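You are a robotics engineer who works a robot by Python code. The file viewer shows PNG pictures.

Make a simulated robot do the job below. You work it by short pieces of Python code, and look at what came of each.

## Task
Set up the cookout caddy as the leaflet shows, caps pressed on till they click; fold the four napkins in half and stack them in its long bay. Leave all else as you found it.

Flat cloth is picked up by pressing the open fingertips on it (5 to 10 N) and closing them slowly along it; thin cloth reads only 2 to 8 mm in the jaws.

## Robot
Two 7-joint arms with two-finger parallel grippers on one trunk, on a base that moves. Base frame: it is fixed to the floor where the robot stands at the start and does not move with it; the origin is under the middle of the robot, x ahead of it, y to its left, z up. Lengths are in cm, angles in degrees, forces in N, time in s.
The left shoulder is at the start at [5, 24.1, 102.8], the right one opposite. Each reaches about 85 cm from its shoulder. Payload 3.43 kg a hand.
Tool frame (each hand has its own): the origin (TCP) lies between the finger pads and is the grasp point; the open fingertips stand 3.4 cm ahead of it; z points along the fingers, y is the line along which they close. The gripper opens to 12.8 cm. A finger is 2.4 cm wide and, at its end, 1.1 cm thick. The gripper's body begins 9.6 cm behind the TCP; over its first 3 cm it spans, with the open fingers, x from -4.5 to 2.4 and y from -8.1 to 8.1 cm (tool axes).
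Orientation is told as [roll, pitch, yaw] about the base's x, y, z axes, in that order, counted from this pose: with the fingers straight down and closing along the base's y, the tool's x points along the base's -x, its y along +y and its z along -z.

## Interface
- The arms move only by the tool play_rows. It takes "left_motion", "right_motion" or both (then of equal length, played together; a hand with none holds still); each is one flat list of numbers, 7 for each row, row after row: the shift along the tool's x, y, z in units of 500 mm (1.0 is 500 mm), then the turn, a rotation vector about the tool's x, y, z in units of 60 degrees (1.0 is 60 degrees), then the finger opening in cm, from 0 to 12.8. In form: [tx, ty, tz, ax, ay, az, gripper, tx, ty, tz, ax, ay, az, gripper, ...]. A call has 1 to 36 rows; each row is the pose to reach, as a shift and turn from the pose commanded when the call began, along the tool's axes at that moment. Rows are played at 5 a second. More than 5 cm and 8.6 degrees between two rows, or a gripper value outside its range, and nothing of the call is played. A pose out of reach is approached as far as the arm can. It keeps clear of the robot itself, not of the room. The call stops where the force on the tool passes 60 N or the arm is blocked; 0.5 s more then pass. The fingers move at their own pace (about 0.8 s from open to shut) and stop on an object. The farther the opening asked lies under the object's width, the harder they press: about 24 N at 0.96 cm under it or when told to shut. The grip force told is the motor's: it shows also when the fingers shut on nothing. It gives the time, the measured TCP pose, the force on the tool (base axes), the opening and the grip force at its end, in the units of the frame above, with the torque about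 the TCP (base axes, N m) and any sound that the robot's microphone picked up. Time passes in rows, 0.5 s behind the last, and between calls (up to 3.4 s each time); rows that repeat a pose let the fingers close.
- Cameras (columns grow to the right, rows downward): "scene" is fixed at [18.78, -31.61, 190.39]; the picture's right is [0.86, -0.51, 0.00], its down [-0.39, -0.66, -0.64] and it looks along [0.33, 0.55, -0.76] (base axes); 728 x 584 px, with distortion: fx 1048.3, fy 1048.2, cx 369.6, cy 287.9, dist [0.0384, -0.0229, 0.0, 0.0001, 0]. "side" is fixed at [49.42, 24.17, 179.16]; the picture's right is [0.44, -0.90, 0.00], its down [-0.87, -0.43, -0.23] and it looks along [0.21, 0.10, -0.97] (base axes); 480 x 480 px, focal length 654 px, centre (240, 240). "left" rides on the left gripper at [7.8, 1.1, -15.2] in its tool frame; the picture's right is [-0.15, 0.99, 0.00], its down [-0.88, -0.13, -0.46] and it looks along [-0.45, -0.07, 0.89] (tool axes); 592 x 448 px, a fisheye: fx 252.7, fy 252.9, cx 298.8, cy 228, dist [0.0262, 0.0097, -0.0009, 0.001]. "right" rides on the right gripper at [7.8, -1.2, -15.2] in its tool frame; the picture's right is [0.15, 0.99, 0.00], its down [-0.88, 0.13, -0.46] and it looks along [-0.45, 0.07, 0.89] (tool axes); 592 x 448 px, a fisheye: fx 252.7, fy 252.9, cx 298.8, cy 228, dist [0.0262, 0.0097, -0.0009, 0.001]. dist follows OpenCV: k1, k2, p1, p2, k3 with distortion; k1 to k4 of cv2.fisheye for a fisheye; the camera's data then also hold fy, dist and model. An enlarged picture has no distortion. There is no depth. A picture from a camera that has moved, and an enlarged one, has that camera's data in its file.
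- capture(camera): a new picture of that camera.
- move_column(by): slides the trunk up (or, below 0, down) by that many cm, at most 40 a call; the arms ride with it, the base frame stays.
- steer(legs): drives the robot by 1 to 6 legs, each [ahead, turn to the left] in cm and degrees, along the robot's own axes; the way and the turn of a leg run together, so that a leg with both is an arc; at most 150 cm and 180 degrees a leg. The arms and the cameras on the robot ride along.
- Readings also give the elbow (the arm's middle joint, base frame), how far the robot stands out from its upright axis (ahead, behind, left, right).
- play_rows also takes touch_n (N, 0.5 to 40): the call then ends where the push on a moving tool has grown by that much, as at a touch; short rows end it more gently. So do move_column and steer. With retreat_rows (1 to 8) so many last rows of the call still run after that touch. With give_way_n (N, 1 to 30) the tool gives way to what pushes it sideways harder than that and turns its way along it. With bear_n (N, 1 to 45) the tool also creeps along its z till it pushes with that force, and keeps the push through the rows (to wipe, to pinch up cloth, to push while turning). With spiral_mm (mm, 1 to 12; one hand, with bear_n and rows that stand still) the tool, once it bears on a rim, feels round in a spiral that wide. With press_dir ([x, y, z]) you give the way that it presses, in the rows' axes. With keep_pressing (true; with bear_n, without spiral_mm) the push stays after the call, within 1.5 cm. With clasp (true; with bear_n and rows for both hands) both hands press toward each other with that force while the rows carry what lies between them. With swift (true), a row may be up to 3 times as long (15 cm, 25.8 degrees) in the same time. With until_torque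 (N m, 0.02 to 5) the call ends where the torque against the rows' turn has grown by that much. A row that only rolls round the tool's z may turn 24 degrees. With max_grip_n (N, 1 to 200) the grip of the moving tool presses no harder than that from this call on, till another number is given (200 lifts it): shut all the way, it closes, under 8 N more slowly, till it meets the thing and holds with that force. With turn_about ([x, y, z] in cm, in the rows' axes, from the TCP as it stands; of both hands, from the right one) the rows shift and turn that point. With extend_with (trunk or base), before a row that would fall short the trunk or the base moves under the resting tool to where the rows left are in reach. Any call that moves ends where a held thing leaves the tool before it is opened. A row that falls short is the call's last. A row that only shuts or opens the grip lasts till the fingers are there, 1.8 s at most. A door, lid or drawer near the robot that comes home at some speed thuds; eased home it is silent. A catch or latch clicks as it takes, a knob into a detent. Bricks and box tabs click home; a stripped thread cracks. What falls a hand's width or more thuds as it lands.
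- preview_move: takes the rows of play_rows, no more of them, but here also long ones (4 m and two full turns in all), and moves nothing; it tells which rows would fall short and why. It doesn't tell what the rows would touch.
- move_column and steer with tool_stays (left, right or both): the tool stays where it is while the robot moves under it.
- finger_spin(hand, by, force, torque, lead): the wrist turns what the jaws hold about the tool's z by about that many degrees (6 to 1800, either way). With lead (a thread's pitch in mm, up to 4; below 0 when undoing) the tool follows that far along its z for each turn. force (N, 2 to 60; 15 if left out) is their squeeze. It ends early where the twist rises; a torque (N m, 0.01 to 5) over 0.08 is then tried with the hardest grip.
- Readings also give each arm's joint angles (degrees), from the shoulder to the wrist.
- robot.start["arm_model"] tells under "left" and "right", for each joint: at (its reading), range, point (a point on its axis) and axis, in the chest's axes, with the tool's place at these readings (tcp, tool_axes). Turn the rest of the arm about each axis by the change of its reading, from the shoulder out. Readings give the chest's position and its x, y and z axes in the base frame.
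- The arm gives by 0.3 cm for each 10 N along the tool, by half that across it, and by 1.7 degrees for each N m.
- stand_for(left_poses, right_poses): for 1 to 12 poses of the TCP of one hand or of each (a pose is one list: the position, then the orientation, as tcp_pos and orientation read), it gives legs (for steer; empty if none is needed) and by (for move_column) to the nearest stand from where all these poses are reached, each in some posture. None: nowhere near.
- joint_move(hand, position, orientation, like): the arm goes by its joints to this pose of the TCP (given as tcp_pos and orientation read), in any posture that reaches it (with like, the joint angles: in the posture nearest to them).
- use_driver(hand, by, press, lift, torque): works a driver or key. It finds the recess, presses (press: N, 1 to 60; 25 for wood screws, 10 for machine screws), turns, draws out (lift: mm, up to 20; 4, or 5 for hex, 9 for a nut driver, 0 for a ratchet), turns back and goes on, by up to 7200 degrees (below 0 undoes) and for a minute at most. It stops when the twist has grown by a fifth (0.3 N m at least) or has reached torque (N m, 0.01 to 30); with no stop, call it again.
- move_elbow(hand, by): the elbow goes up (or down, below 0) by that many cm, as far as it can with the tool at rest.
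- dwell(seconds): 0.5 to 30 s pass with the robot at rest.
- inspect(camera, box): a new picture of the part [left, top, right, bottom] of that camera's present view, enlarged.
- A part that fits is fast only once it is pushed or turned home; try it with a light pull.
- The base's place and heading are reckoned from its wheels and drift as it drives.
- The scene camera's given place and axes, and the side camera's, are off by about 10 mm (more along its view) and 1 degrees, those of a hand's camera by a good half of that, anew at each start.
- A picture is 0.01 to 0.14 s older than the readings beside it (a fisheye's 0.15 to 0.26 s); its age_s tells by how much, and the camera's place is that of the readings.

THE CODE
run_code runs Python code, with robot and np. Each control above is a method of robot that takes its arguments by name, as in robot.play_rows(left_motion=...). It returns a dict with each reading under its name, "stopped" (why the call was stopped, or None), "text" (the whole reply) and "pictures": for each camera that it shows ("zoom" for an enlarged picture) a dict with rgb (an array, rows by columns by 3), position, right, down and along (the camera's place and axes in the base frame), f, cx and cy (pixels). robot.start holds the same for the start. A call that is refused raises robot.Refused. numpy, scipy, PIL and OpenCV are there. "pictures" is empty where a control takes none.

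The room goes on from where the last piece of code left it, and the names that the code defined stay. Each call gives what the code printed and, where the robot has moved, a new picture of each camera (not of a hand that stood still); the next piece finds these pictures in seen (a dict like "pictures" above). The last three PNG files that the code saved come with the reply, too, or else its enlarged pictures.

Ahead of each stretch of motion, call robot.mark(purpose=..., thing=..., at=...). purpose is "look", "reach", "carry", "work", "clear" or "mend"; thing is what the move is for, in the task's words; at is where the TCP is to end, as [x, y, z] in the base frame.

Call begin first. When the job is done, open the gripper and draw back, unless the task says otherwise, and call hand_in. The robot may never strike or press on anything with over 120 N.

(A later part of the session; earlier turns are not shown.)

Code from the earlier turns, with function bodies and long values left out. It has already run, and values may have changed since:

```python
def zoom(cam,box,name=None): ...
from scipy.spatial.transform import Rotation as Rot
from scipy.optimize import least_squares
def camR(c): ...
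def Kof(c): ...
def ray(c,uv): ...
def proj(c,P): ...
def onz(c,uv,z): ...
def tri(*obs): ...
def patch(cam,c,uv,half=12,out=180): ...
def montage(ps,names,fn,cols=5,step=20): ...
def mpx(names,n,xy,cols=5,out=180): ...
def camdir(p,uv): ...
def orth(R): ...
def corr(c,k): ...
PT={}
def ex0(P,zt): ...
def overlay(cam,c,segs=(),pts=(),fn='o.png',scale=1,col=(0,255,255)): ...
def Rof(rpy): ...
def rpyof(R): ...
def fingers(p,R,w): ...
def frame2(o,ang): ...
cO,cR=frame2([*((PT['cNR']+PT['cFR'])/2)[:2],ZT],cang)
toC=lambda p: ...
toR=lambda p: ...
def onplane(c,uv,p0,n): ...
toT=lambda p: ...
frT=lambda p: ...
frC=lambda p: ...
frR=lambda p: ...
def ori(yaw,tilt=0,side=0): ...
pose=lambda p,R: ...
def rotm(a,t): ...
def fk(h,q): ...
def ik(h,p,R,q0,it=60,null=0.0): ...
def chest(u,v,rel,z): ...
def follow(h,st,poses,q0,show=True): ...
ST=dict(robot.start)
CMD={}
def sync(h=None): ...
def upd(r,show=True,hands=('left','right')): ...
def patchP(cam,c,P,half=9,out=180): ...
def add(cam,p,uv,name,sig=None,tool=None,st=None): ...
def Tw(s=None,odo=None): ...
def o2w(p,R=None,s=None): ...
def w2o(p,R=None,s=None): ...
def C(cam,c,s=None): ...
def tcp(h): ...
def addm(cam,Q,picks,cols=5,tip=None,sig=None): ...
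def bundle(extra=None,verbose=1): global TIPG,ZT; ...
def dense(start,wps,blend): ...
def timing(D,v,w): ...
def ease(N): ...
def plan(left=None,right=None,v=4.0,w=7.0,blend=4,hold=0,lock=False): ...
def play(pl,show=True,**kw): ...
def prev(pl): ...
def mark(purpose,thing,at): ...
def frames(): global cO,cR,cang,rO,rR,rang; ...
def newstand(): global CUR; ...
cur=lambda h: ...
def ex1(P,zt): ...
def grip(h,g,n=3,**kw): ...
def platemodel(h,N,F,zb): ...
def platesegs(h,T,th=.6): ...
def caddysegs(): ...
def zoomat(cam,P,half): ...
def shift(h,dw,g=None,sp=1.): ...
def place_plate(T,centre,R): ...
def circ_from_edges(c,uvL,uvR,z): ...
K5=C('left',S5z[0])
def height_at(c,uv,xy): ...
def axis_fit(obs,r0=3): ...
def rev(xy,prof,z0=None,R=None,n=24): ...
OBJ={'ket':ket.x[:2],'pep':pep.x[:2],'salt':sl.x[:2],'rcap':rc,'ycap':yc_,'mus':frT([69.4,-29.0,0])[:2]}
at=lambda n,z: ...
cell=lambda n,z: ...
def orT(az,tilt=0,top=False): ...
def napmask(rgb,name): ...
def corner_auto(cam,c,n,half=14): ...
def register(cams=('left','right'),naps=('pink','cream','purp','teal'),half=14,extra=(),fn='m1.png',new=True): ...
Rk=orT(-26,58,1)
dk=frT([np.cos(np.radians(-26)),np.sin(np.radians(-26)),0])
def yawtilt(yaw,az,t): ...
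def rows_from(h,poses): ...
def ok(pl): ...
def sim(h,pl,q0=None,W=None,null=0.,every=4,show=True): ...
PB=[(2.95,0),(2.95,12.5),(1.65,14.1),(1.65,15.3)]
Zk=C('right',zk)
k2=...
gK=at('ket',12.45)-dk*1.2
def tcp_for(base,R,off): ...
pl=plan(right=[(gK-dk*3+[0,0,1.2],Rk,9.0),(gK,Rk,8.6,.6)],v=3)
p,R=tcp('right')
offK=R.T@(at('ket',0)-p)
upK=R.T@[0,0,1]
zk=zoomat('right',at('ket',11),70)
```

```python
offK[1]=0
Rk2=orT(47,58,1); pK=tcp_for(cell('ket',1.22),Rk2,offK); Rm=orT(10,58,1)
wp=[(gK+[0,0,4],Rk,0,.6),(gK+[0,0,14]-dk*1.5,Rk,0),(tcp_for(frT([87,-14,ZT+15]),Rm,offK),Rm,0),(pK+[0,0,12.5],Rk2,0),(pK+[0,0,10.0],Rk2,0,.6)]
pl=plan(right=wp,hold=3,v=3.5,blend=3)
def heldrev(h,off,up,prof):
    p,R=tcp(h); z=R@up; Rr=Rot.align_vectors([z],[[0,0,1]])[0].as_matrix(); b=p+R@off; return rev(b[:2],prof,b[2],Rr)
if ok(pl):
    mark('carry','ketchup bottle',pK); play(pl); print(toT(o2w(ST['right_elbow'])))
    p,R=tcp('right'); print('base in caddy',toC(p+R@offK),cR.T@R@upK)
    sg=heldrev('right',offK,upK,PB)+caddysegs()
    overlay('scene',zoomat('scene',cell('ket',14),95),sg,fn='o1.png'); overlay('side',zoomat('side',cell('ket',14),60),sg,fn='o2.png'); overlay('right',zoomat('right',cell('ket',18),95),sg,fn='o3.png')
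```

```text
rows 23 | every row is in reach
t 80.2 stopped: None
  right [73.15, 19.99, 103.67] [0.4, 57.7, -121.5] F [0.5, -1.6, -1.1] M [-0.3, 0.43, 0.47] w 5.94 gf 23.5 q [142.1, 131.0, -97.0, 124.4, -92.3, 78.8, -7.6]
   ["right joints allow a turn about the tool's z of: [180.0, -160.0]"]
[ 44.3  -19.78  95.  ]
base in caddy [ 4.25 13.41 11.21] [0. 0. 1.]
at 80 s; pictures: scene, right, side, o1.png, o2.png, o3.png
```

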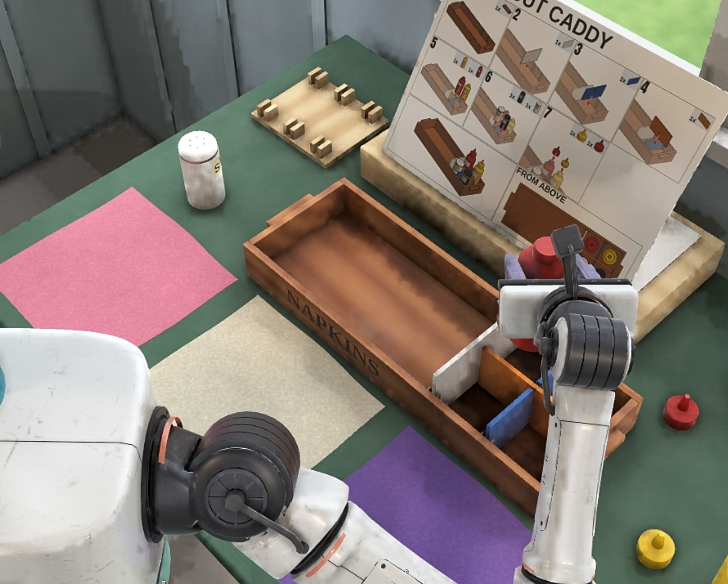

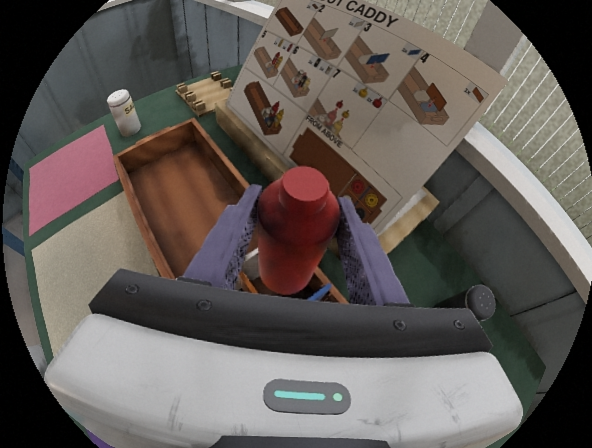

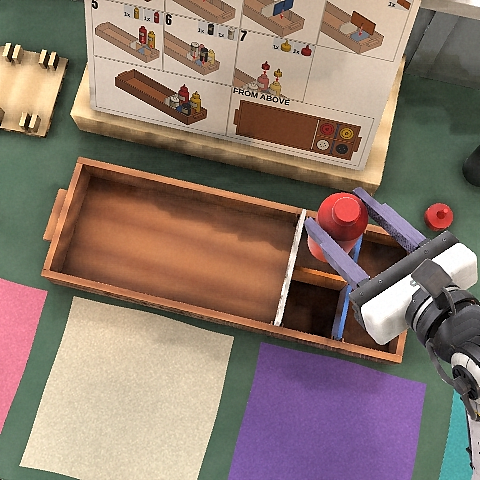

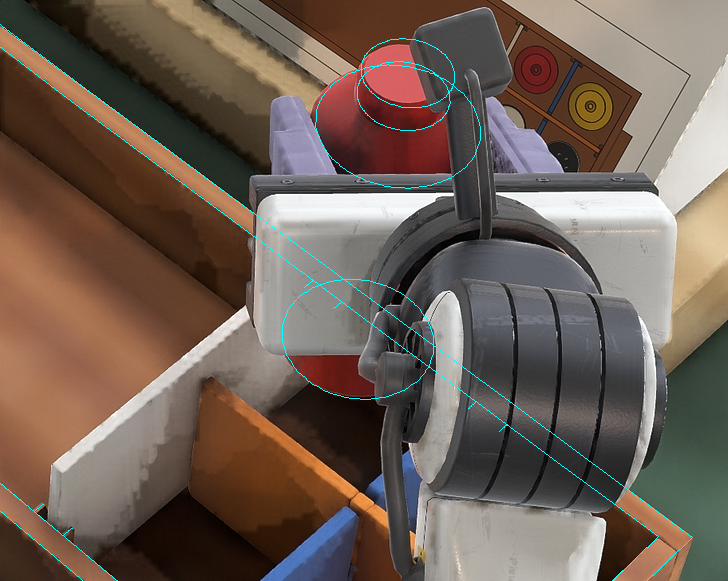

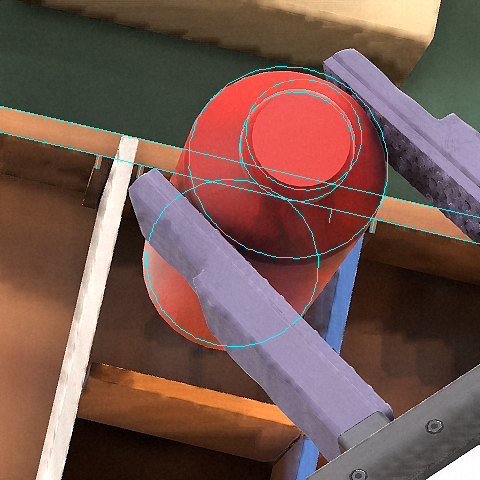

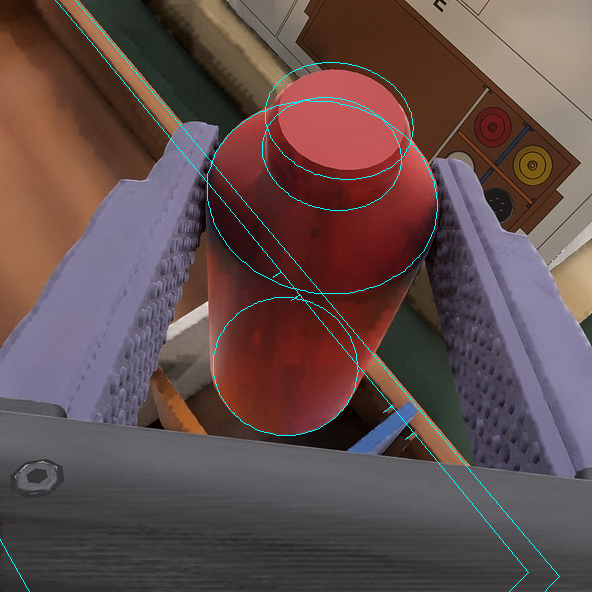

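```python
pl=plan(right=[shift('right',[0,0,-8.0]),shift('right',[0,0,-10.25],sp=.4)],v=2,blend=0); ok(pl); sim('right',pl,null=0,every=3);
```

```text
rows 9 | every row is in reach
2 [ 142  137 -102  126  -95   74  -12] err 0.0 elbow [ 41.86 -19.41  93.06] wrist [ 62.38  -8.85 112.35]
5 [ 142  143 -108  126  -98   69  -18] err 0.0 elbow [ 39.12 -18.66  91.11] wrist [ 62.38  -8.85 107.46]
8 [ 142  145 -110  125  -99   68  -19] err 0.0 elbow [ 38.34 -18.37  90.58] wrist [ 62.38  -8.84 105.93]
at 80 s; pictures: scene, side
```

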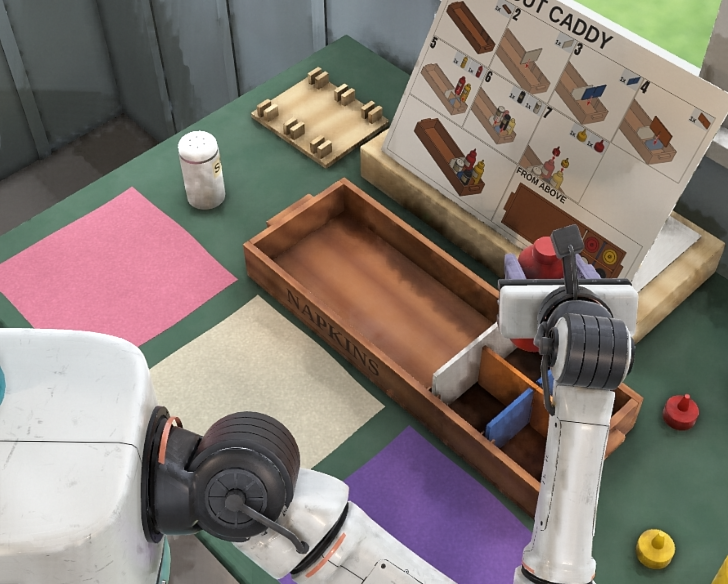

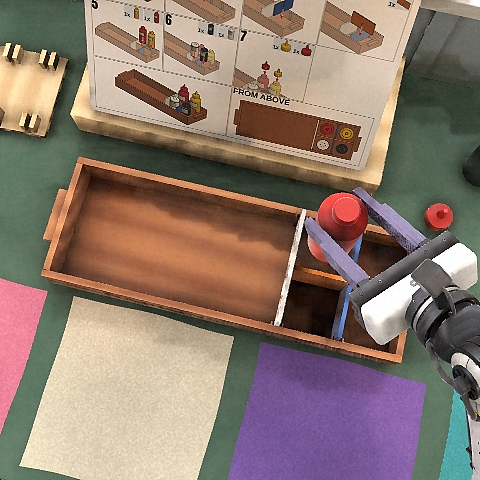

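```python
r=upd(robot.move_elbow(hand='right',by=22),hands=['right']); print(toT(o2w(ST['right_elbow'])))
p,R=tcp('right'); print('base in caddy',toC(p+R@offK),cR.T@R@upK, np.array(ST['right_tcp_pos'])-CMD['right'][0])
pl=plan(right=[(pK+[0,0,2]+cR@[.1,0,0],Rk2,0),(pK+[0,0,-.25]+cR@[.1,0,0],Rk2,0,.4)],v=2,blend=0)
if ok(pl):
    play(pl,touch_n=8); p,R=tcp('right'); print('base in caddy',toC(p+R@offK),cR.T@R@upK,toT(o2w(ST['right_elbow'])))
```

```text
t 82.4 stopped: None
  right [73.17, 20.0, 103.7] [0.5, 57.8, -121.5] F [0.3, 0.6, -4.0] M [-0.21, 0.29, 0.16] w 5.94 gf 23.6 q [72.7, 136.4, -71.9, 124.4, -58.0, 31.9, -22.2]
[ 36.83 -24.64 117.  ]
base in caddy [ 4.3  13.43 11.25] [0. 0. 1.] [0.01 0.04 0.03]
rows 9 | every row is in reach
t 87.0 stopped: None
  right [73.29, 20.03, 93.63] [0.5, 58.0, -121.5] F [0.2, -0.4, 2.0] M [0.06, 0.19, 0.23] w 5.94 gf 23.6 q [75.3, 132.5, -93.0, 124.9, -63.0, 17.0, -30.9]
   ["right joints allow a turn about the tool's z of: [330.0, -150.0]"]
base in caddy [ 4.45 13.46  1.18] [-0.  0.  1.] [ 38.64 -24.79 114.9 ]
at 87 s; pictures: scene, right, side
```

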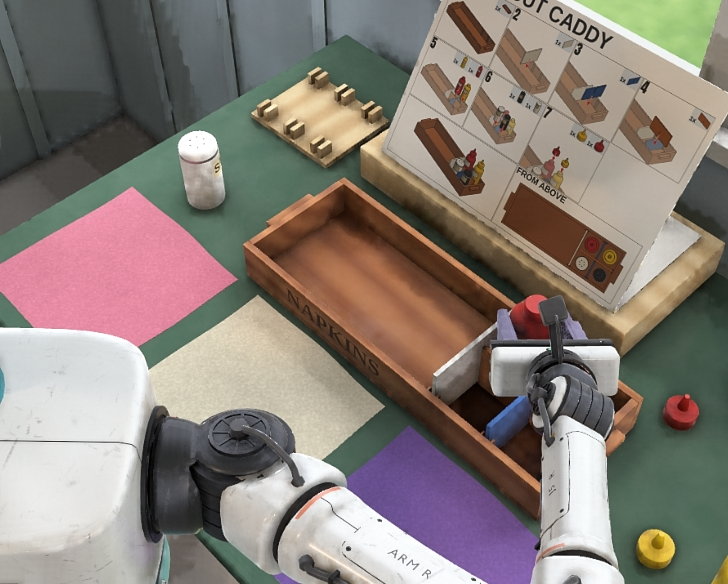

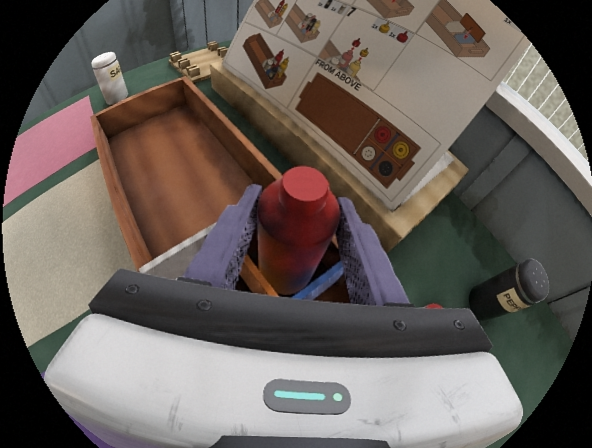

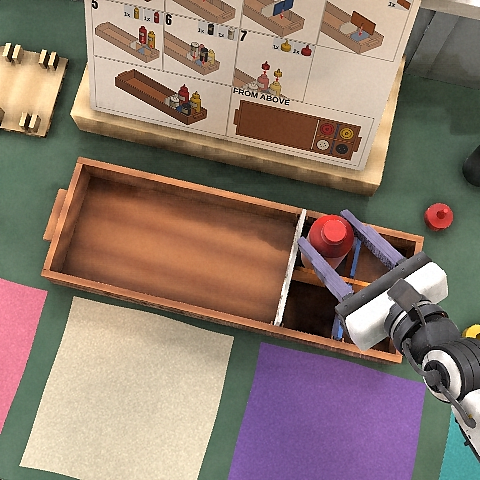

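```python
mark('clear','ketchup bottle',pK+[0,0,8])
play(plan(right=[shift('right',[0,0,.25],g=8.2)],hold=1),show=False)
d47=frT([np.cos(np.radians(47)),np.sin(np.radians(47)),0]); Rv=orT(25,0,1)
wp=[(pK-d47*5+[0,0,5],Rk2,8.2,.7),(frT([71,-12,ZT+24]),orT(36,28,1),8.6),(at('mus',21),Rv,8.8)]
pl=plan(right=wp,hold=3)
if ok(pl):
    mark('reach','mustard bottle',at('mus',12.6)); play(pl); print(toT(o2w(ST['right_elbow'])))
    zm=zoomat('right',at('mus',9),70); overlay('right',zm,rev(OBJ['mus'],PB),fn='o1.png')
    zk1=zoomat('scene',cell('ket',13),48); zk2=zoomat('side',cell('ket',15),40)
    overlay('scene',zk1,rev(cell('ket',0),PB,ZT+1.22),fn='o2.png'); overlay('side',zk2,rev(cell('ket',0),PB,ZT+1.22),fn='o3.png')
```

```text
rows 17 | every row is in reach
t 91.2 stopped: None
  right [73.22, -15.43, 100.98] [-0.1, -0.1, -144.1] F [0.5, 2.4, 0.5] M [-0.56, 0.04, 0.28] w 8.83 gf 0.1 q [61.7, 132.0, -65.2, 73.5, -72.9, 98.1, -32.2]
   ["right joints allow a turn about the tool's z of: [270.0, -140.0]"]
[ 40.26 -23.27 119.9 ]
at 91 s; pictures: scene, right, side, o1.png, o2.png, o3.png
```

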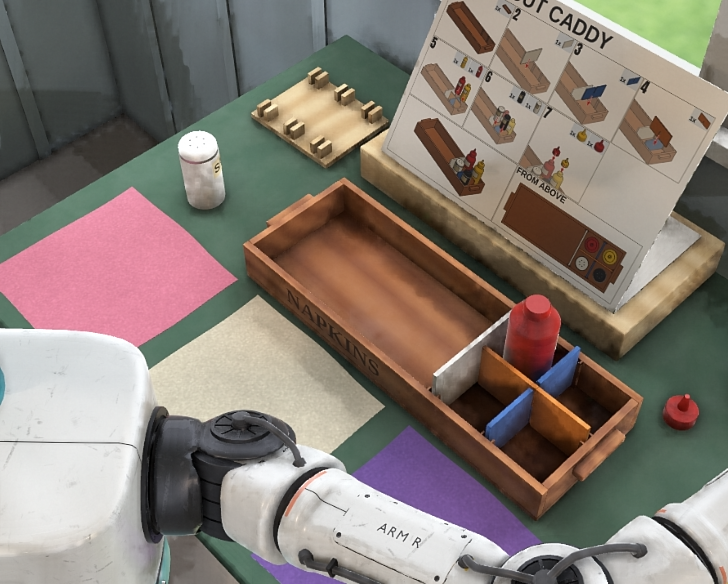

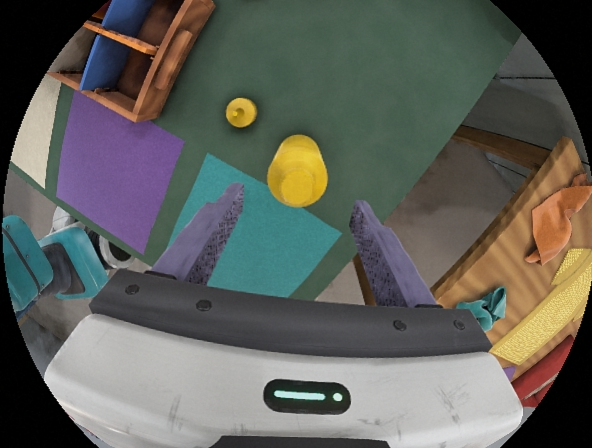

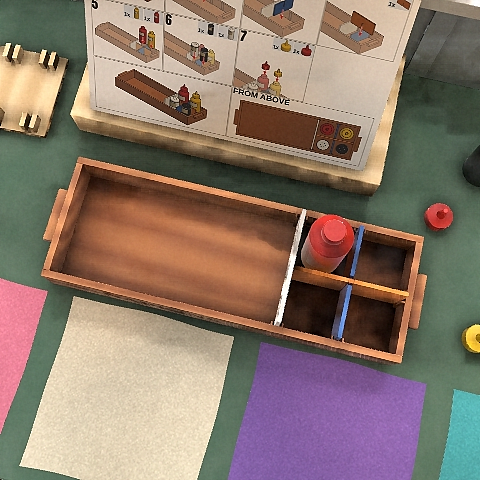

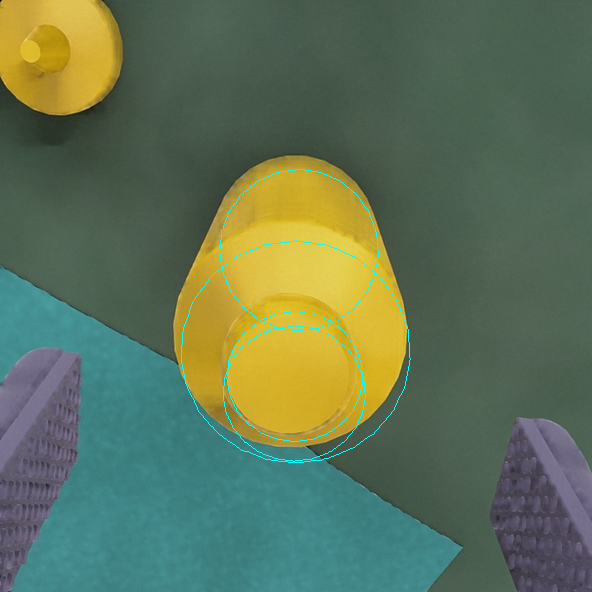

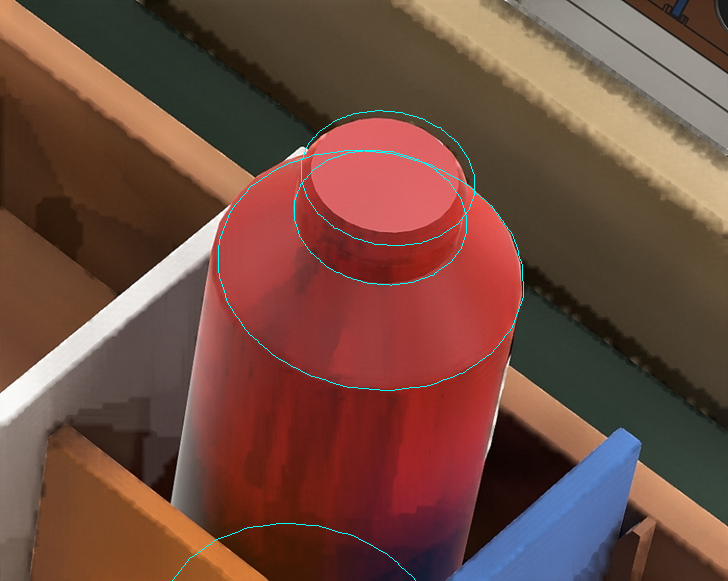

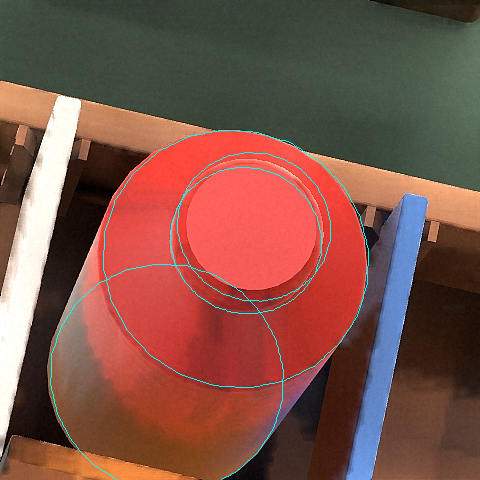

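```python
NECK={'ket':tri((C('scene',zk1),(385,175)),(C('side',zk2),(251,228)))}; print('ket neck',toC(NECK['ket'][0]),NECK['ket'][1])
Zm=C('right',zm); OBJ['mus']=onz(Zm,(290,376),ZT+15.3)[:2]; print(toT(at('mus',0)),'ycap seen',toT(onz(Zm,(30,50),ZT+4.55)),toT(at('ycap',0)))
gM=at('mus',12.6)
play(plan(right=[(at('mus',18),Rv,8.6),(gM,Rv,8.4,.7)],v=3,blend=1),show=False); grip('right',0.0,n=3)
p,R=tcp('right'); offM=R.T@(at('mus',0)-p); upM=R.T@[0,0,1]; print(offM,upM); offM[1]=0
Rv2=orT(47,0,1); pM=tcp_for(cell('mus',1.22),Rv2,offM)
wp=[(gM+[0,0,4],Rv,0,.6),(gM+[0,0,12.5],Rv,0),(pM+[0,0,11.5],Rv2,0),(pM+[0,0,8.8],Rv2,0,.6)]
pl=plan(right=wp,hold=3,v=3.5,blend=2.5)
if ST['right_width']>5.5 and ok(pl):
    mark('carry','mustard bottle',pM); play(pl); print(toT(o2w(ST['right_elbow'])))
    p,R=tcp('right'); print('base in caddy',toC(p+R@offM),cR.T@R@upM)
    sg=heldrev('right',offM,upM,PB)+caddysegs()
    overlay('scene',zoomat('scene',cell('mus',12),95),sg,fn='o1.png'); overlay('right',zoomat('right',cell('mus',14),95),sg,fn='o3.png')
```

```text
ket neck [ 4.21 13.51 16.59] [0.02, 0.02]
[ 69.75 -28.66  79.98] ycap seen [ 70.8  -18.54  84.53] [ 70.39 -18.41  79.98]
t 94.0 stopped: None
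  right [73.59, -14.97, 92.55] [0.0, -0.1, -144.1] F [-0.4, 1.4, 0.6] M [-0.19, -0.11, 0.09] w 5.89 gf 24.1 q [69.0, 130.8, -79.3, 79.2, -75.7, 87.4, -29.6]
   ["right joints allow a turn about the tool's z of: [270.0, -140.0]"]
[-0.04  0.06 12.57] [-0.  0. -1.]
rows 19 | every row is in reach
t 97.9 stopped: None
  right [75.55, 12.69, 102.51] [0.2, -0.2, -122.0] F [0.2, 0.2, -3.2] M [0.11, -0.04, 0.2] w 5.89 gf 23.7 q [27.7, 116.7, -24.6, 89.9, -66.7, 95.5, -12.1]
   ["right joints allow a turn about the tool's z of: [210.0, -160.0]"]
[ 51.43 -17.19 122.5 ]
base in caddy [4.31 4.91 9.96] [-0.  0.  1.]
at 98 s; pictures: scene, right, side, o1.png, o3.png
```

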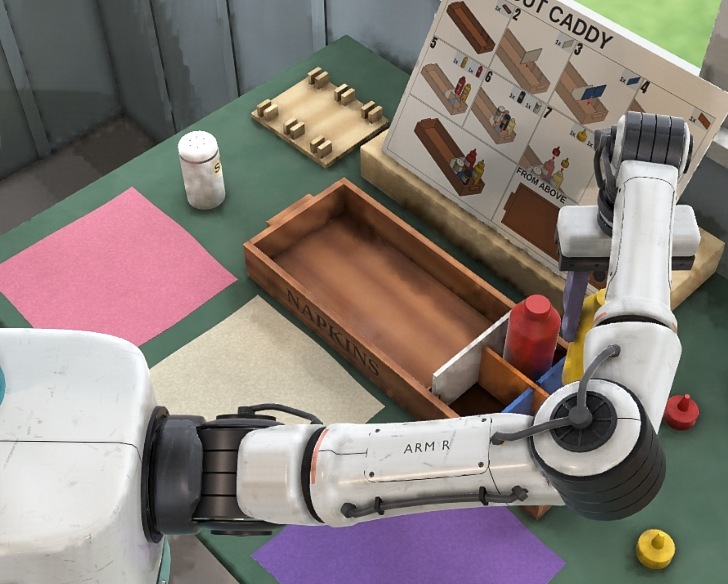

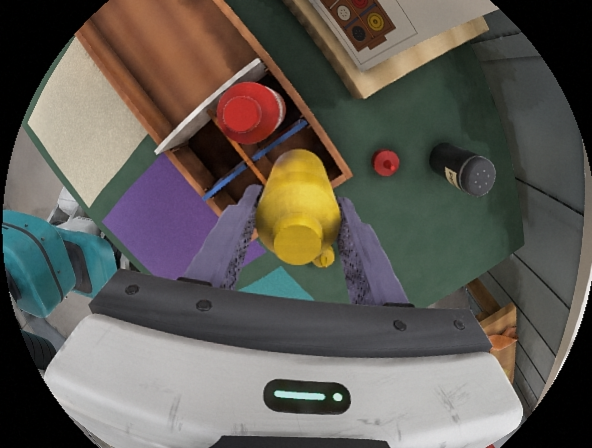

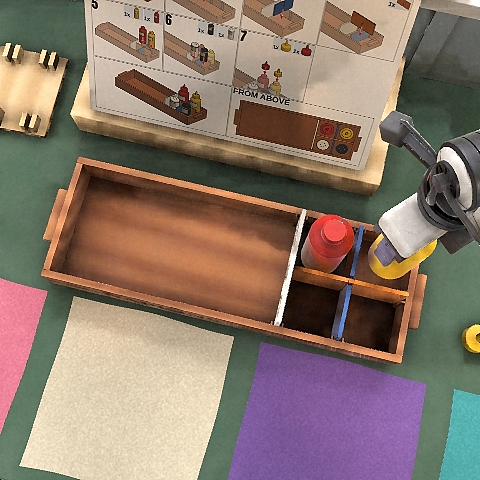

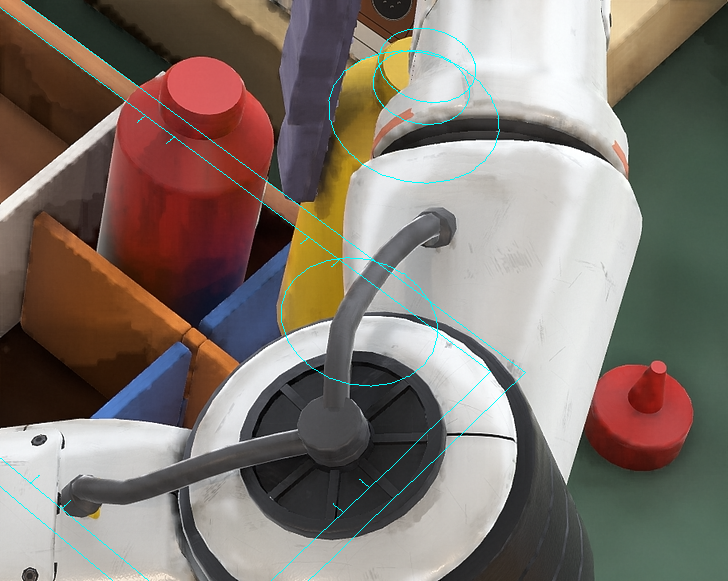

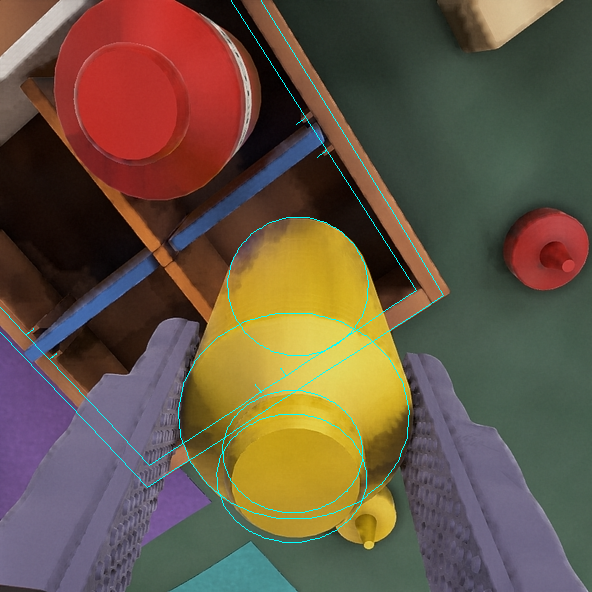

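```python
PT['ketneck']=NECK['ket'][0]; PT['ytip']=at('ycap',4.55)
zq_=zoomat('right',cell('mus',14),95)
ex=[('right','cFR',zq_,(450,292)),('right','ketneck',zq_,(126,101)),('right','redtip',zq_,(568,266)),('right','ytip',zq_,(369,545)),('right','ytip',zm,(30,50))]
register(cams=('left','right'),extra=ex,new=False,fn=None)
p,R=tcp('right'); print('base in caddy',toC(p+R@offM))
overlay('right',zq_,heldrev('right',offM,upM,PB)+caddysegs(),fn='o3.png')
pl=plan(right=[(pM+[0,0,7.5],Rv2,0),(pM+[0,0,2],Rv2,0),(pM+[0,0,-.25],Rv2,0,.4)],v=2,blend=0)
if ok(pl):
    play(pl,touch_n=8); p,R=tcp('right'); print('base in caddy',toC(p+R@offM),cR.T@R@upM,toT(o2w(ST['right_elbow'])))
```

```text
odo [-0.22  0.57] 0.8 [('lpinkFL', 0.5), ('lpinkFR', 11.8), ('lpinkNL', 1.7), ('lpinkNR', 1.3), ('lcreamFL', 0.6), ('lcreamFR', 1.0), ('lcreamNL', 1.3), ('lcreamNR', 1.1), ('lpurpFL', 1.1), ('lpurpFR', 1.4), ('lpurpNL', 0.7), ('rcreamFR', 22.6), ('rcreamNR', 1.7), ('rpurpFL', 25.7), ('rpurpFR', 0.2), ('rpurpNL', 1.3), ('rtealFL', 0.2), ('rcFR', 0.8), ('rketneck', 4.3), ('rredtip', 1.2), ('rytip', 0.7), ('rytip', 2.2)]
base in caddy [4.06 4.92 9.96]
rows 9 | every row is in reach
t 101.9 stopped: None
  right [75.77, 12.66, 93.74] [0.3, -0.1, -122.1] F [1.4, -2.5, 2.3] M [0.12, 0.05, 0.16] w 5.89 gf 23.9 q [30.9, 114.0, -39.4, 95.7, -70.4, 82.4, -10.8]
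   ["right joints allow a turn about the tool's z of: [210.0, -160.0]"]
base in caddy [4.3  4.84 1.19] [-0.  0.  1.] [ 51.62 -17.72 120.7 ]
at 102 s; pictures: scene, right, side, o3.png
```

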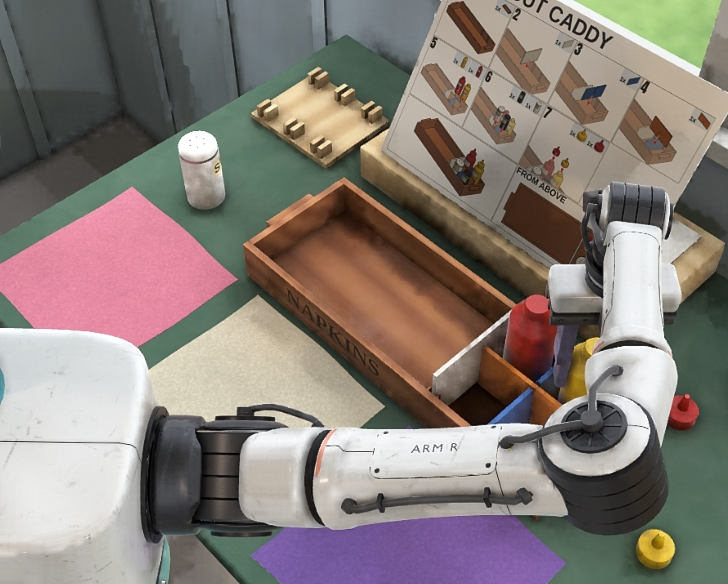

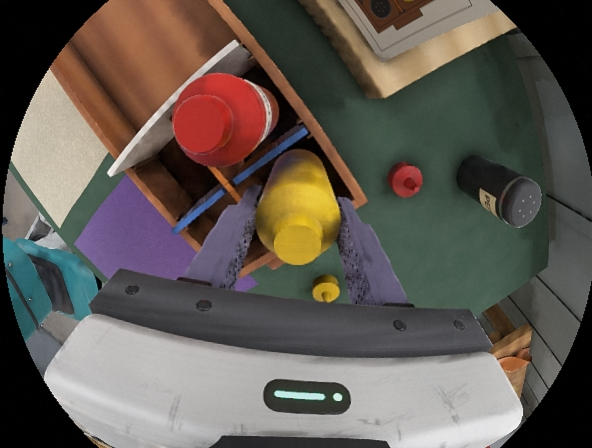

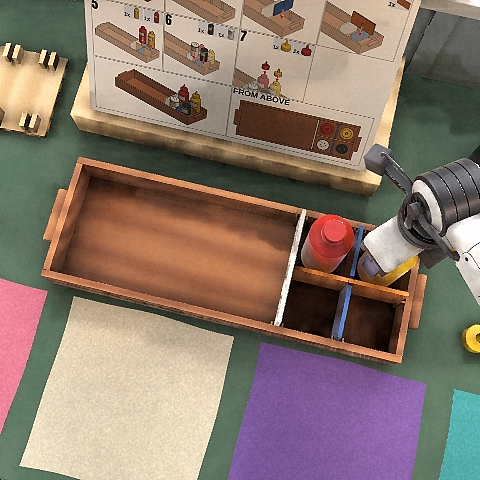

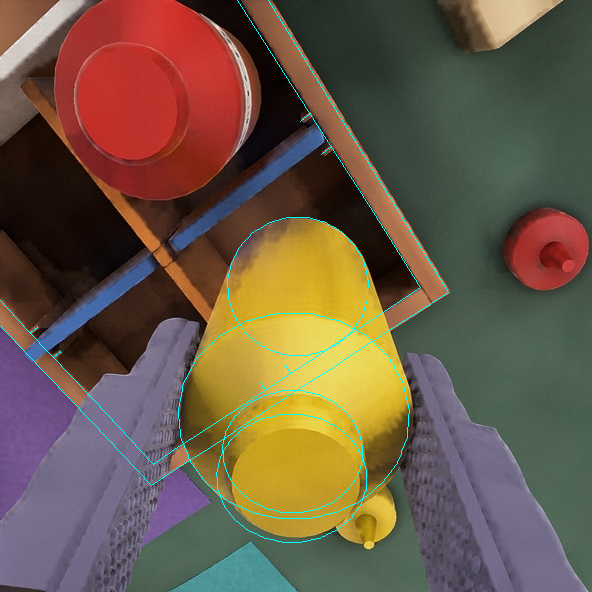

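```python
mark('clear','mustard bottle',pM+[0,0,8])
play(plan(right=[shift('right',[0,0,.25],g=7.4)],hold=1),show=False)
dirT=lambda az:frT([np.cos(np.radians(az)),np.sin(np.radians(az)),0])
Rp=orT(-15,22,1); gP=at('pep',11.55)-dirT(-15)*.97
wp=[(pM+[0,0,5],Rv2,7.4,.7),(pM+[0,0,9.5],Rv2,7.8),(gP-Rp[:,2]*5.5+[0,0,.5],Rp,8.2)]
pl=plan(right=wp,hold=3,blend=2)
PS=[(2.75,0),(2.75,9),(2.75,10.4),(2.35,10.8)]
if ok(pl):
    mark('reach','pepper shaker',gP); play(pl); print(toT(o2w(ST['right_elbow'])))
    zp=zoomat('right',at('pep',7),60); overlay('right',zp,rev(OBJ['pep'],PS),fn='o1.png')
    zm1=zoomat('scene',cell('mus',13),48); zm2=zoomat('side',cell('mus',15),40)
    overlay('scene',zm1,rev(cell('mus',0),PB,ZT+1.22),fn='o2.png'); overlay('side',zm2,rev(cell('mus',0),PB,ZT+1.22),fn='o3.png')
```

```text
rows 18 | every row is in reach
t 106.5 stopped: None
  right [94.81, 4.08, 97.09] [-0.2, 22.0, 176.1] F [-0.6, -0.6, -0.5] M [-0.04, -0.15, 0.12] w 8.09 gf 0.1 q [13.8, 106.5, -23.7, 60.1, -81.2, 70.3, 27.1]
   ["right joints allow a turn about the tool's z of: [150.0, -200.0]"]
[ 55.56 -15.34 118.3 ]
at 107 s; pictures: scene, right, side, o1.png, o2.png, o3.png
```

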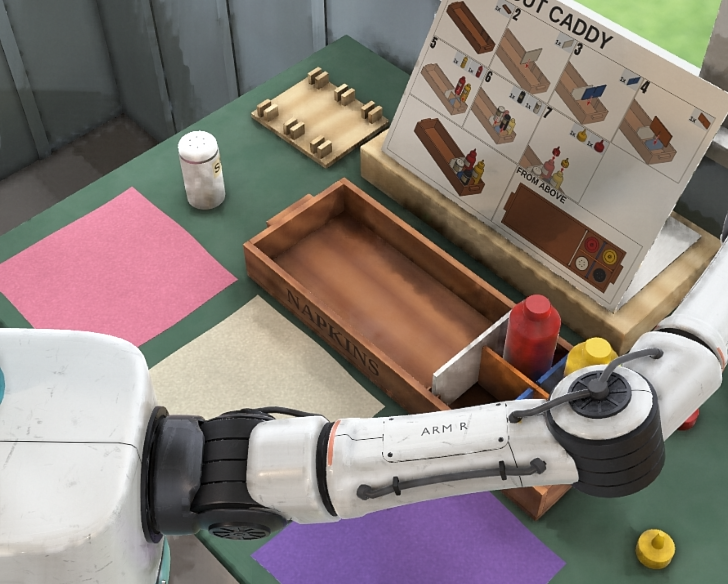

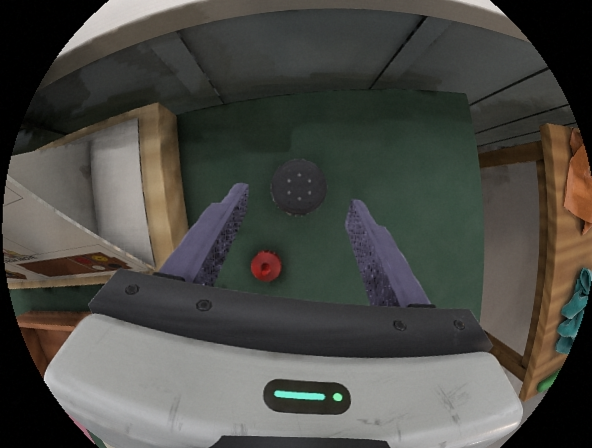

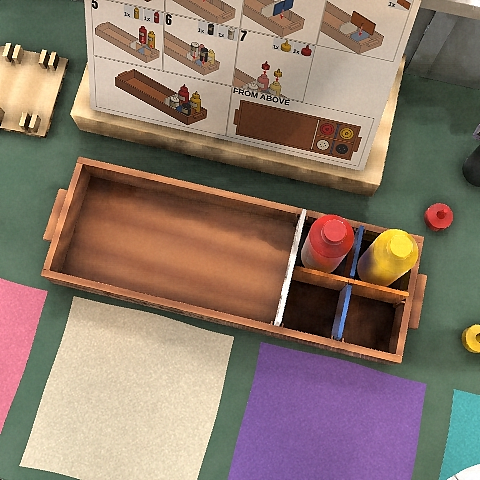

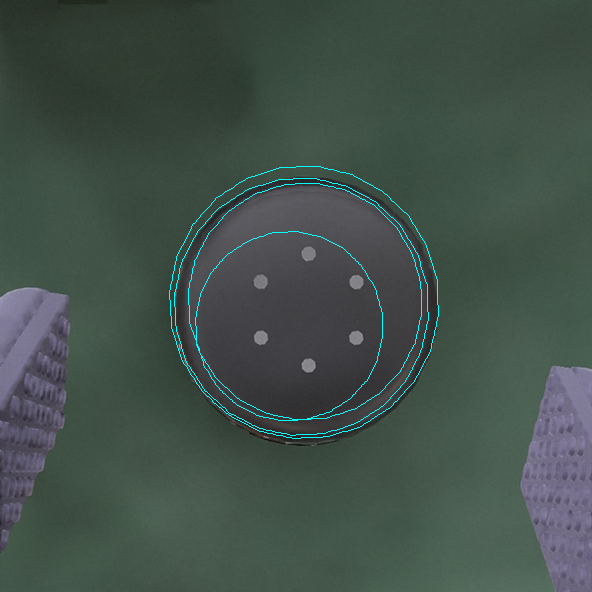

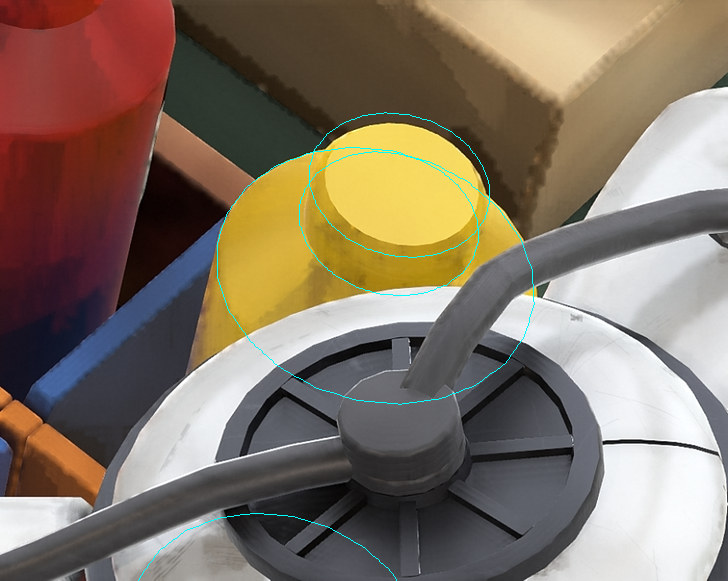

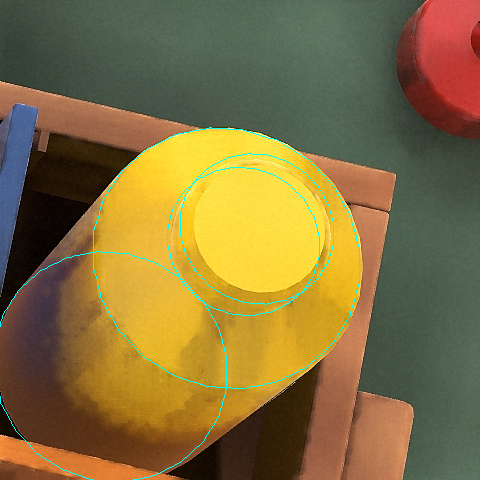

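```python
NECK['mus']=tri((C('scene',zm1),(403,184.5)),(C('side',zm2),(260,230))); print('mus neck',toC(NECK['mus'][0]),NECK['mus'][1]); PT['musneck']=NECK['mus'][0]
OBJ['pep']=onz(C('right',zp),(308.5,309.7),ZT+10.8)[:2]; print(toT(at('pep',0)))
gP=at('pep',11.55)-dirT(-15)*.97
play(plan(right=[(gP-Rp[:,2]*2.5+[0,0,.3],Rp,8.0),(gP,Rp,7.8,.7)],v=2.5,blend=1),show=False); grip('right',0.0,n=3)
p,R=tcp('right'); offP=R.T@(at('pep',0)-p); upP=R.T@[0,0,1]; print(offP,upP); offP[1]=0
Rp2=orT(45,22,1); pP=tcp_for(cell('pep',1.22),Rp2,offP); Rm=orT(20,22,1)
wp=[(gP+[0,0,3],Rp,0,.6),(gP+[0,0,11]-dirT(-15)*3,Rp,0),(tcp_for(frT([72,-13,ZT+12]),Rm,offP),Rm,0),(pP+[0,0,10.8],Rp2,0),(pP+[0,0,8.6],Rp2,0,.6)]
pl=plan(right=wp,hold=3,v=3.5,blend=3)
if ST['right_width']>5.0 and ok(pl):
    mark('carry','pepper shaker',pP); play(pl); print(toT(o2w(ST['right_elbow'])))
    p,R=tcp('right'); print('base in caddy',toC(p+R@offP),cR.T@R@upP)
    sg=heldrev('right',offP,upP,PS)+caddysegs()
    overlay('side',zoomat('side',cell('pep',12),60),sg,fn='o1.png'); zq2=zoomat('right',cell('pep',14),110); overlay('right',zq2,sg,pts=[PT['ketneck'],PT['musneck']],fn='o3.png')
```

```text
mus neck [ 4.25  4.83 16.6 ] [0.02, 0.02]
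[ 96.73 -14.85  79.98]
t 109.3 stopped: None
  right [96.74, 3.87, 91.56] [-0.1, 21.9, 176.2] F [-1.4, 0.2, -0.3] M [-0.13, -0.27, 0.14] w 5.5 gf 23.8 q [5.4, 98.0, -13.6, 54.1, -87.8, 68.1, 25.1]
   ["right joints allow a turn about the tool's z of: [150.0, -190.0]"]
[-3.43  0.05 11.1 ] [ 0.37 -0.   -0.93]
rows 20 | every row is in reach
t 113.4 stopped: None
  right [66.78, 10.1, 101.42] [-0.1, 22.0, -123.7] F [-0.7, 0.9, -0.7] M [-0.29, -0.05, 0.05] w 5.49 gf 23.7 q [76.8, 134.7, -58.8, 120.8, -67.1, 81.7, -8.5]
   ["right joints allow a turn about the tool's z of: [190.0, -170.0]"]
[ 36.99 -24.71 115.7 ]
base in caddy [-4.34  4.96  9.86] [-0. -0.  1.]
at 113 s; pictures: scene, right, side, o1.png, o3.png
```

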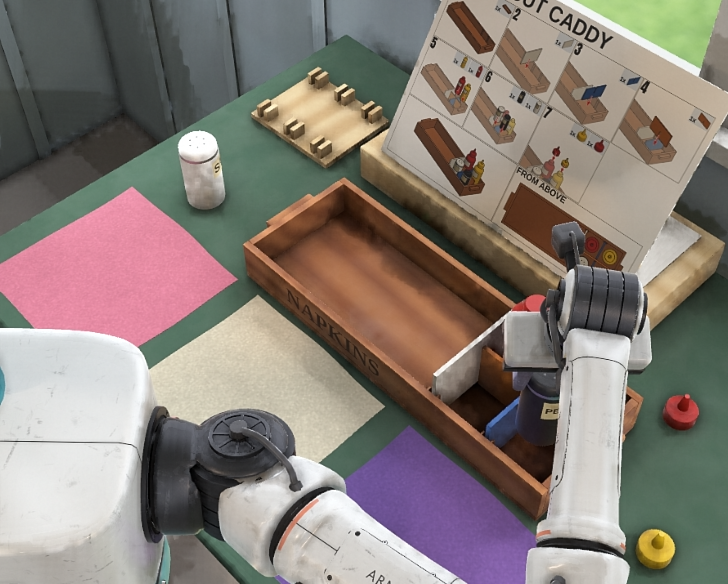

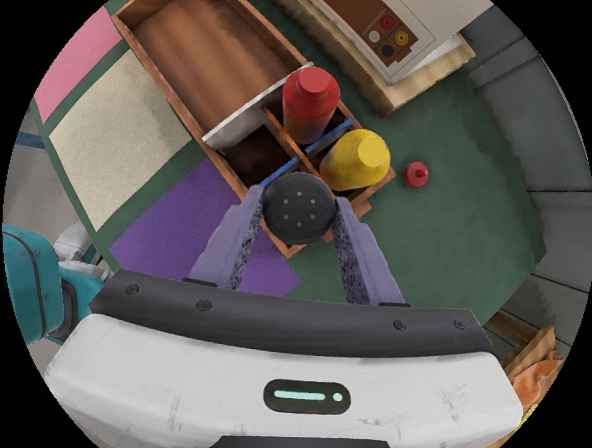

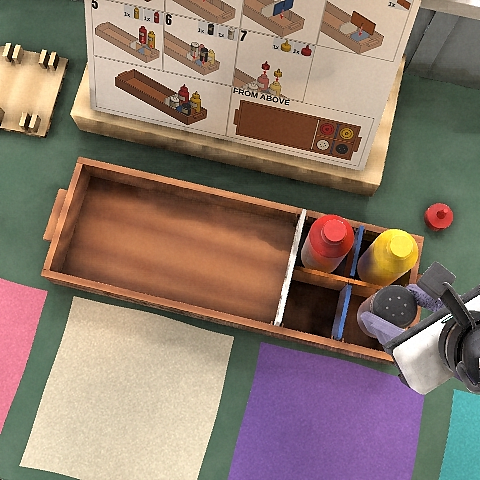

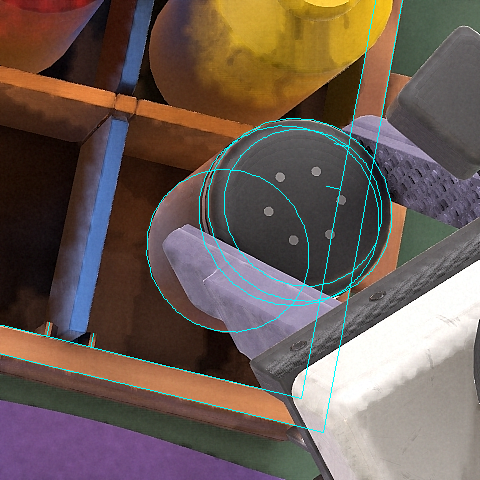

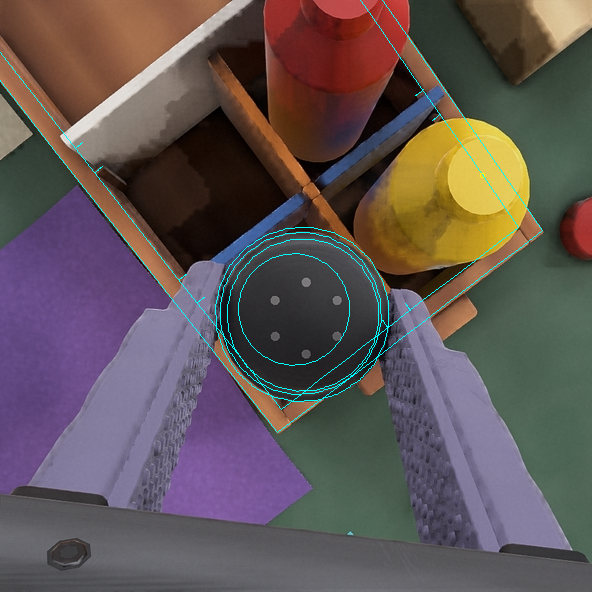

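```python
add('scene',zk1,(385,175),'ketneck');add('side',zk2,(251,228),'ketneck');add('scene',zm1,(403,184.5),'musneck');add('side',zm2,(260,230),'musneck')
cr_=cur('right'); QA={n:patchP('right',cr_,PT[n],w) for n,w in (('ketneck',20),('musneck',20),('redtip',10),('cFR',10),('cNR',10),('cNL',10),('purpFR',10),('purpNR',10),('creamNR',10),('creamNL',10))}; tA=ST['clock']
montage(list(QA.values()),list(QA),'m1.png')
pl=plan(right=[(pP+[0,0,7.5],Rp2,0),(pP+[0,0,2],Rp2,0),(pP+[0,0,-.25],Rp2,0,.4)],v=2,blend=0)
if ok(pl):
    play(pl,touch_n=8); p,R=tcp('right'); print('base in caddy',toC(p+R@offP),cR.T@R@upP,toT(o2w(ST['right_elbow'])))
```

```text
rows 9 | every row is in reach
t 117.4 stopped: None
  right [66.82, 10.06, 92.76] [0.0, 22.1, -123.6] F [-1.1, 0.2, 5.8] M [-0.34, -0.16, 0.0] w 5.49 gf 23.5 q [79.0, 136.6, -77.1, 126.0, -76.7, 67.8, -10.0]
   ["right joints allow a turn about the tool's z of: [200.0, -160.0]"]
base in caddy [-4.28  4.92  1.2 ] [-0. -0.  1.] [ 36.01 -25.02 114.5 ]
at 117 s; pictures: scene, right, side, m1.png
```

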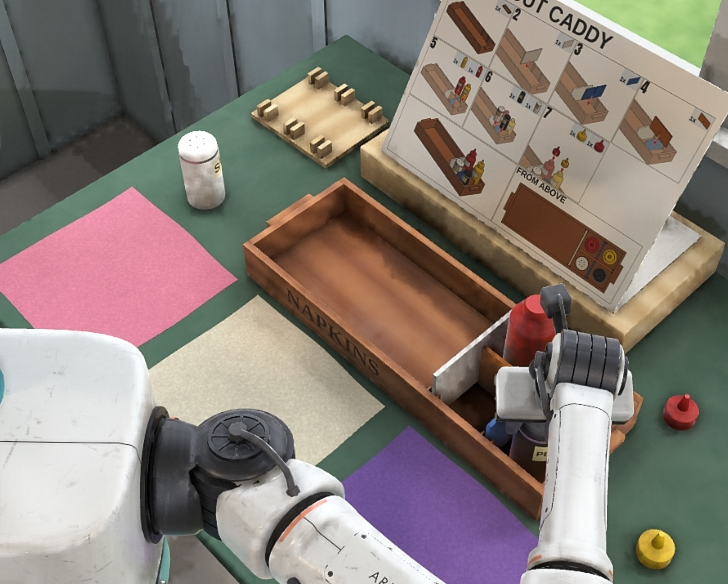

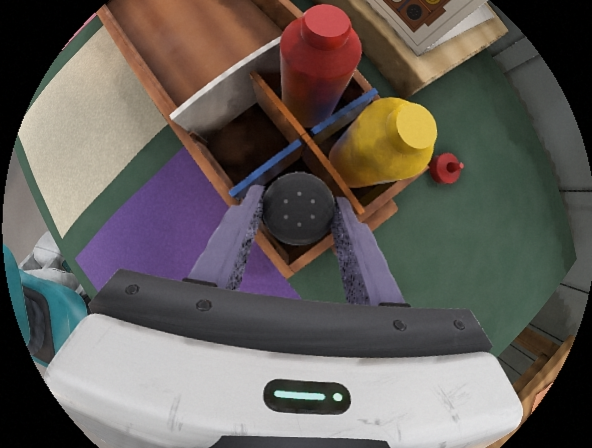

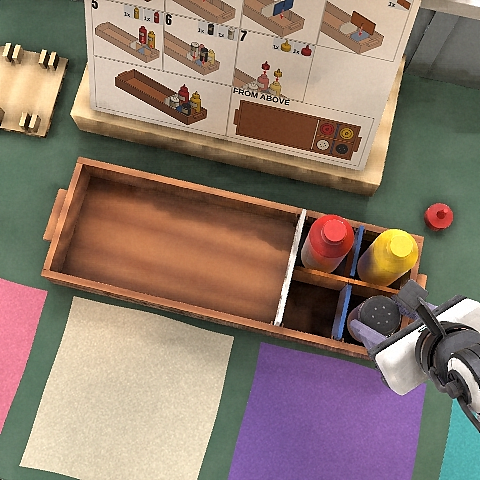

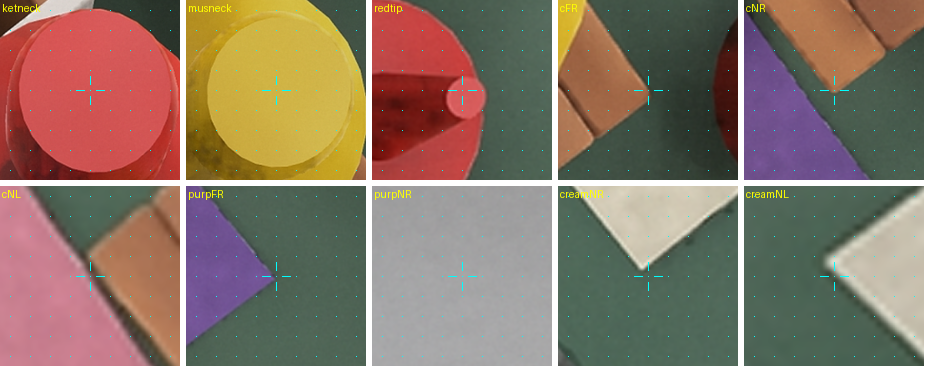

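```python
_c=ST['clock']; ST['clock']=tA
addm('right',QA,{'ketneck':(95,90),'musneck':(279,91),'redtip':(466,98),'cFR':(650,94),'cNR':(834,94),'cNL':(87,257),'purpFR':(275,279),'creamNR':(641,270),'creamNL':(824,262)}); ST['clock']=_c
Rs=orT(58,22,1); gS=at('salt',11.55)-dirT(58)*.97
wpS=[(pP-Rp2[:,2]*4+[0,0,1],Rp2,7.2,.7),(pP+[0,0,8.5]-dirT(45)*2.5,orT(45,20,1),7.6),(frT([68,22,ZT+21]),orT(50,16,1),8.2),(frT([66,50,ZT+19.5]),Rs,8.4),(gS-Rs[:,2]*5.5+[0,0,.5],Rs,8.4)]
pl=plan(right=wpS,hold=3,blend=4); ok(pl); sim('right',pl,null=0.02,every=3);
```

```text
rows 24 | every row is in reach
2 [ 79 139 -68 124 -70  76 -11] err 0.0 elbow [ 34.71 -24.95 114.89] wrist [ 60.39  -9.99 119.55]
5 [ 69 125 -50 126 -68  82   6] err 0.0 elbow [ 42.3  -23.37 117.28] wrist [ 61.43  -1.03 123.54]
8 [ 51  95 -24 124 -80  96  29] err 0.0 elbow [ 56.18 -16.07 112.53] wrist [ 63.03  11.03 123.63]
11 [ 68  61 -35 115 -98 113  38] err 0.0 elbow [ 63.96  -1.9  105.51] wrist [ 63.26  22.41 123.2 ]
14 [  77   44  -49  103 -107  108   39] err 0.0 elbow [ 64.94   7.82 106.15] wrist [ 62.19  33.08 122.24]
17 [  84   28  -60   84 -113   99   35] err 0.0 elbow [ 63.15  16.76 107.93] wrist [ 61.51  43.84 120.91]
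20 [  87   16  -66   63 -115   91   30] err 0.0 elbow [ 60.19  22.7  109.41] wrist [ 62.12  51.14 119.01]
23 [  88   16  -68   63 -113   89   31] err 0.0 elbow [ 60.32  22.51 109.97] wrist [ 62.12  51.14 119.01]
at 117 s; pictures: scene, side
```

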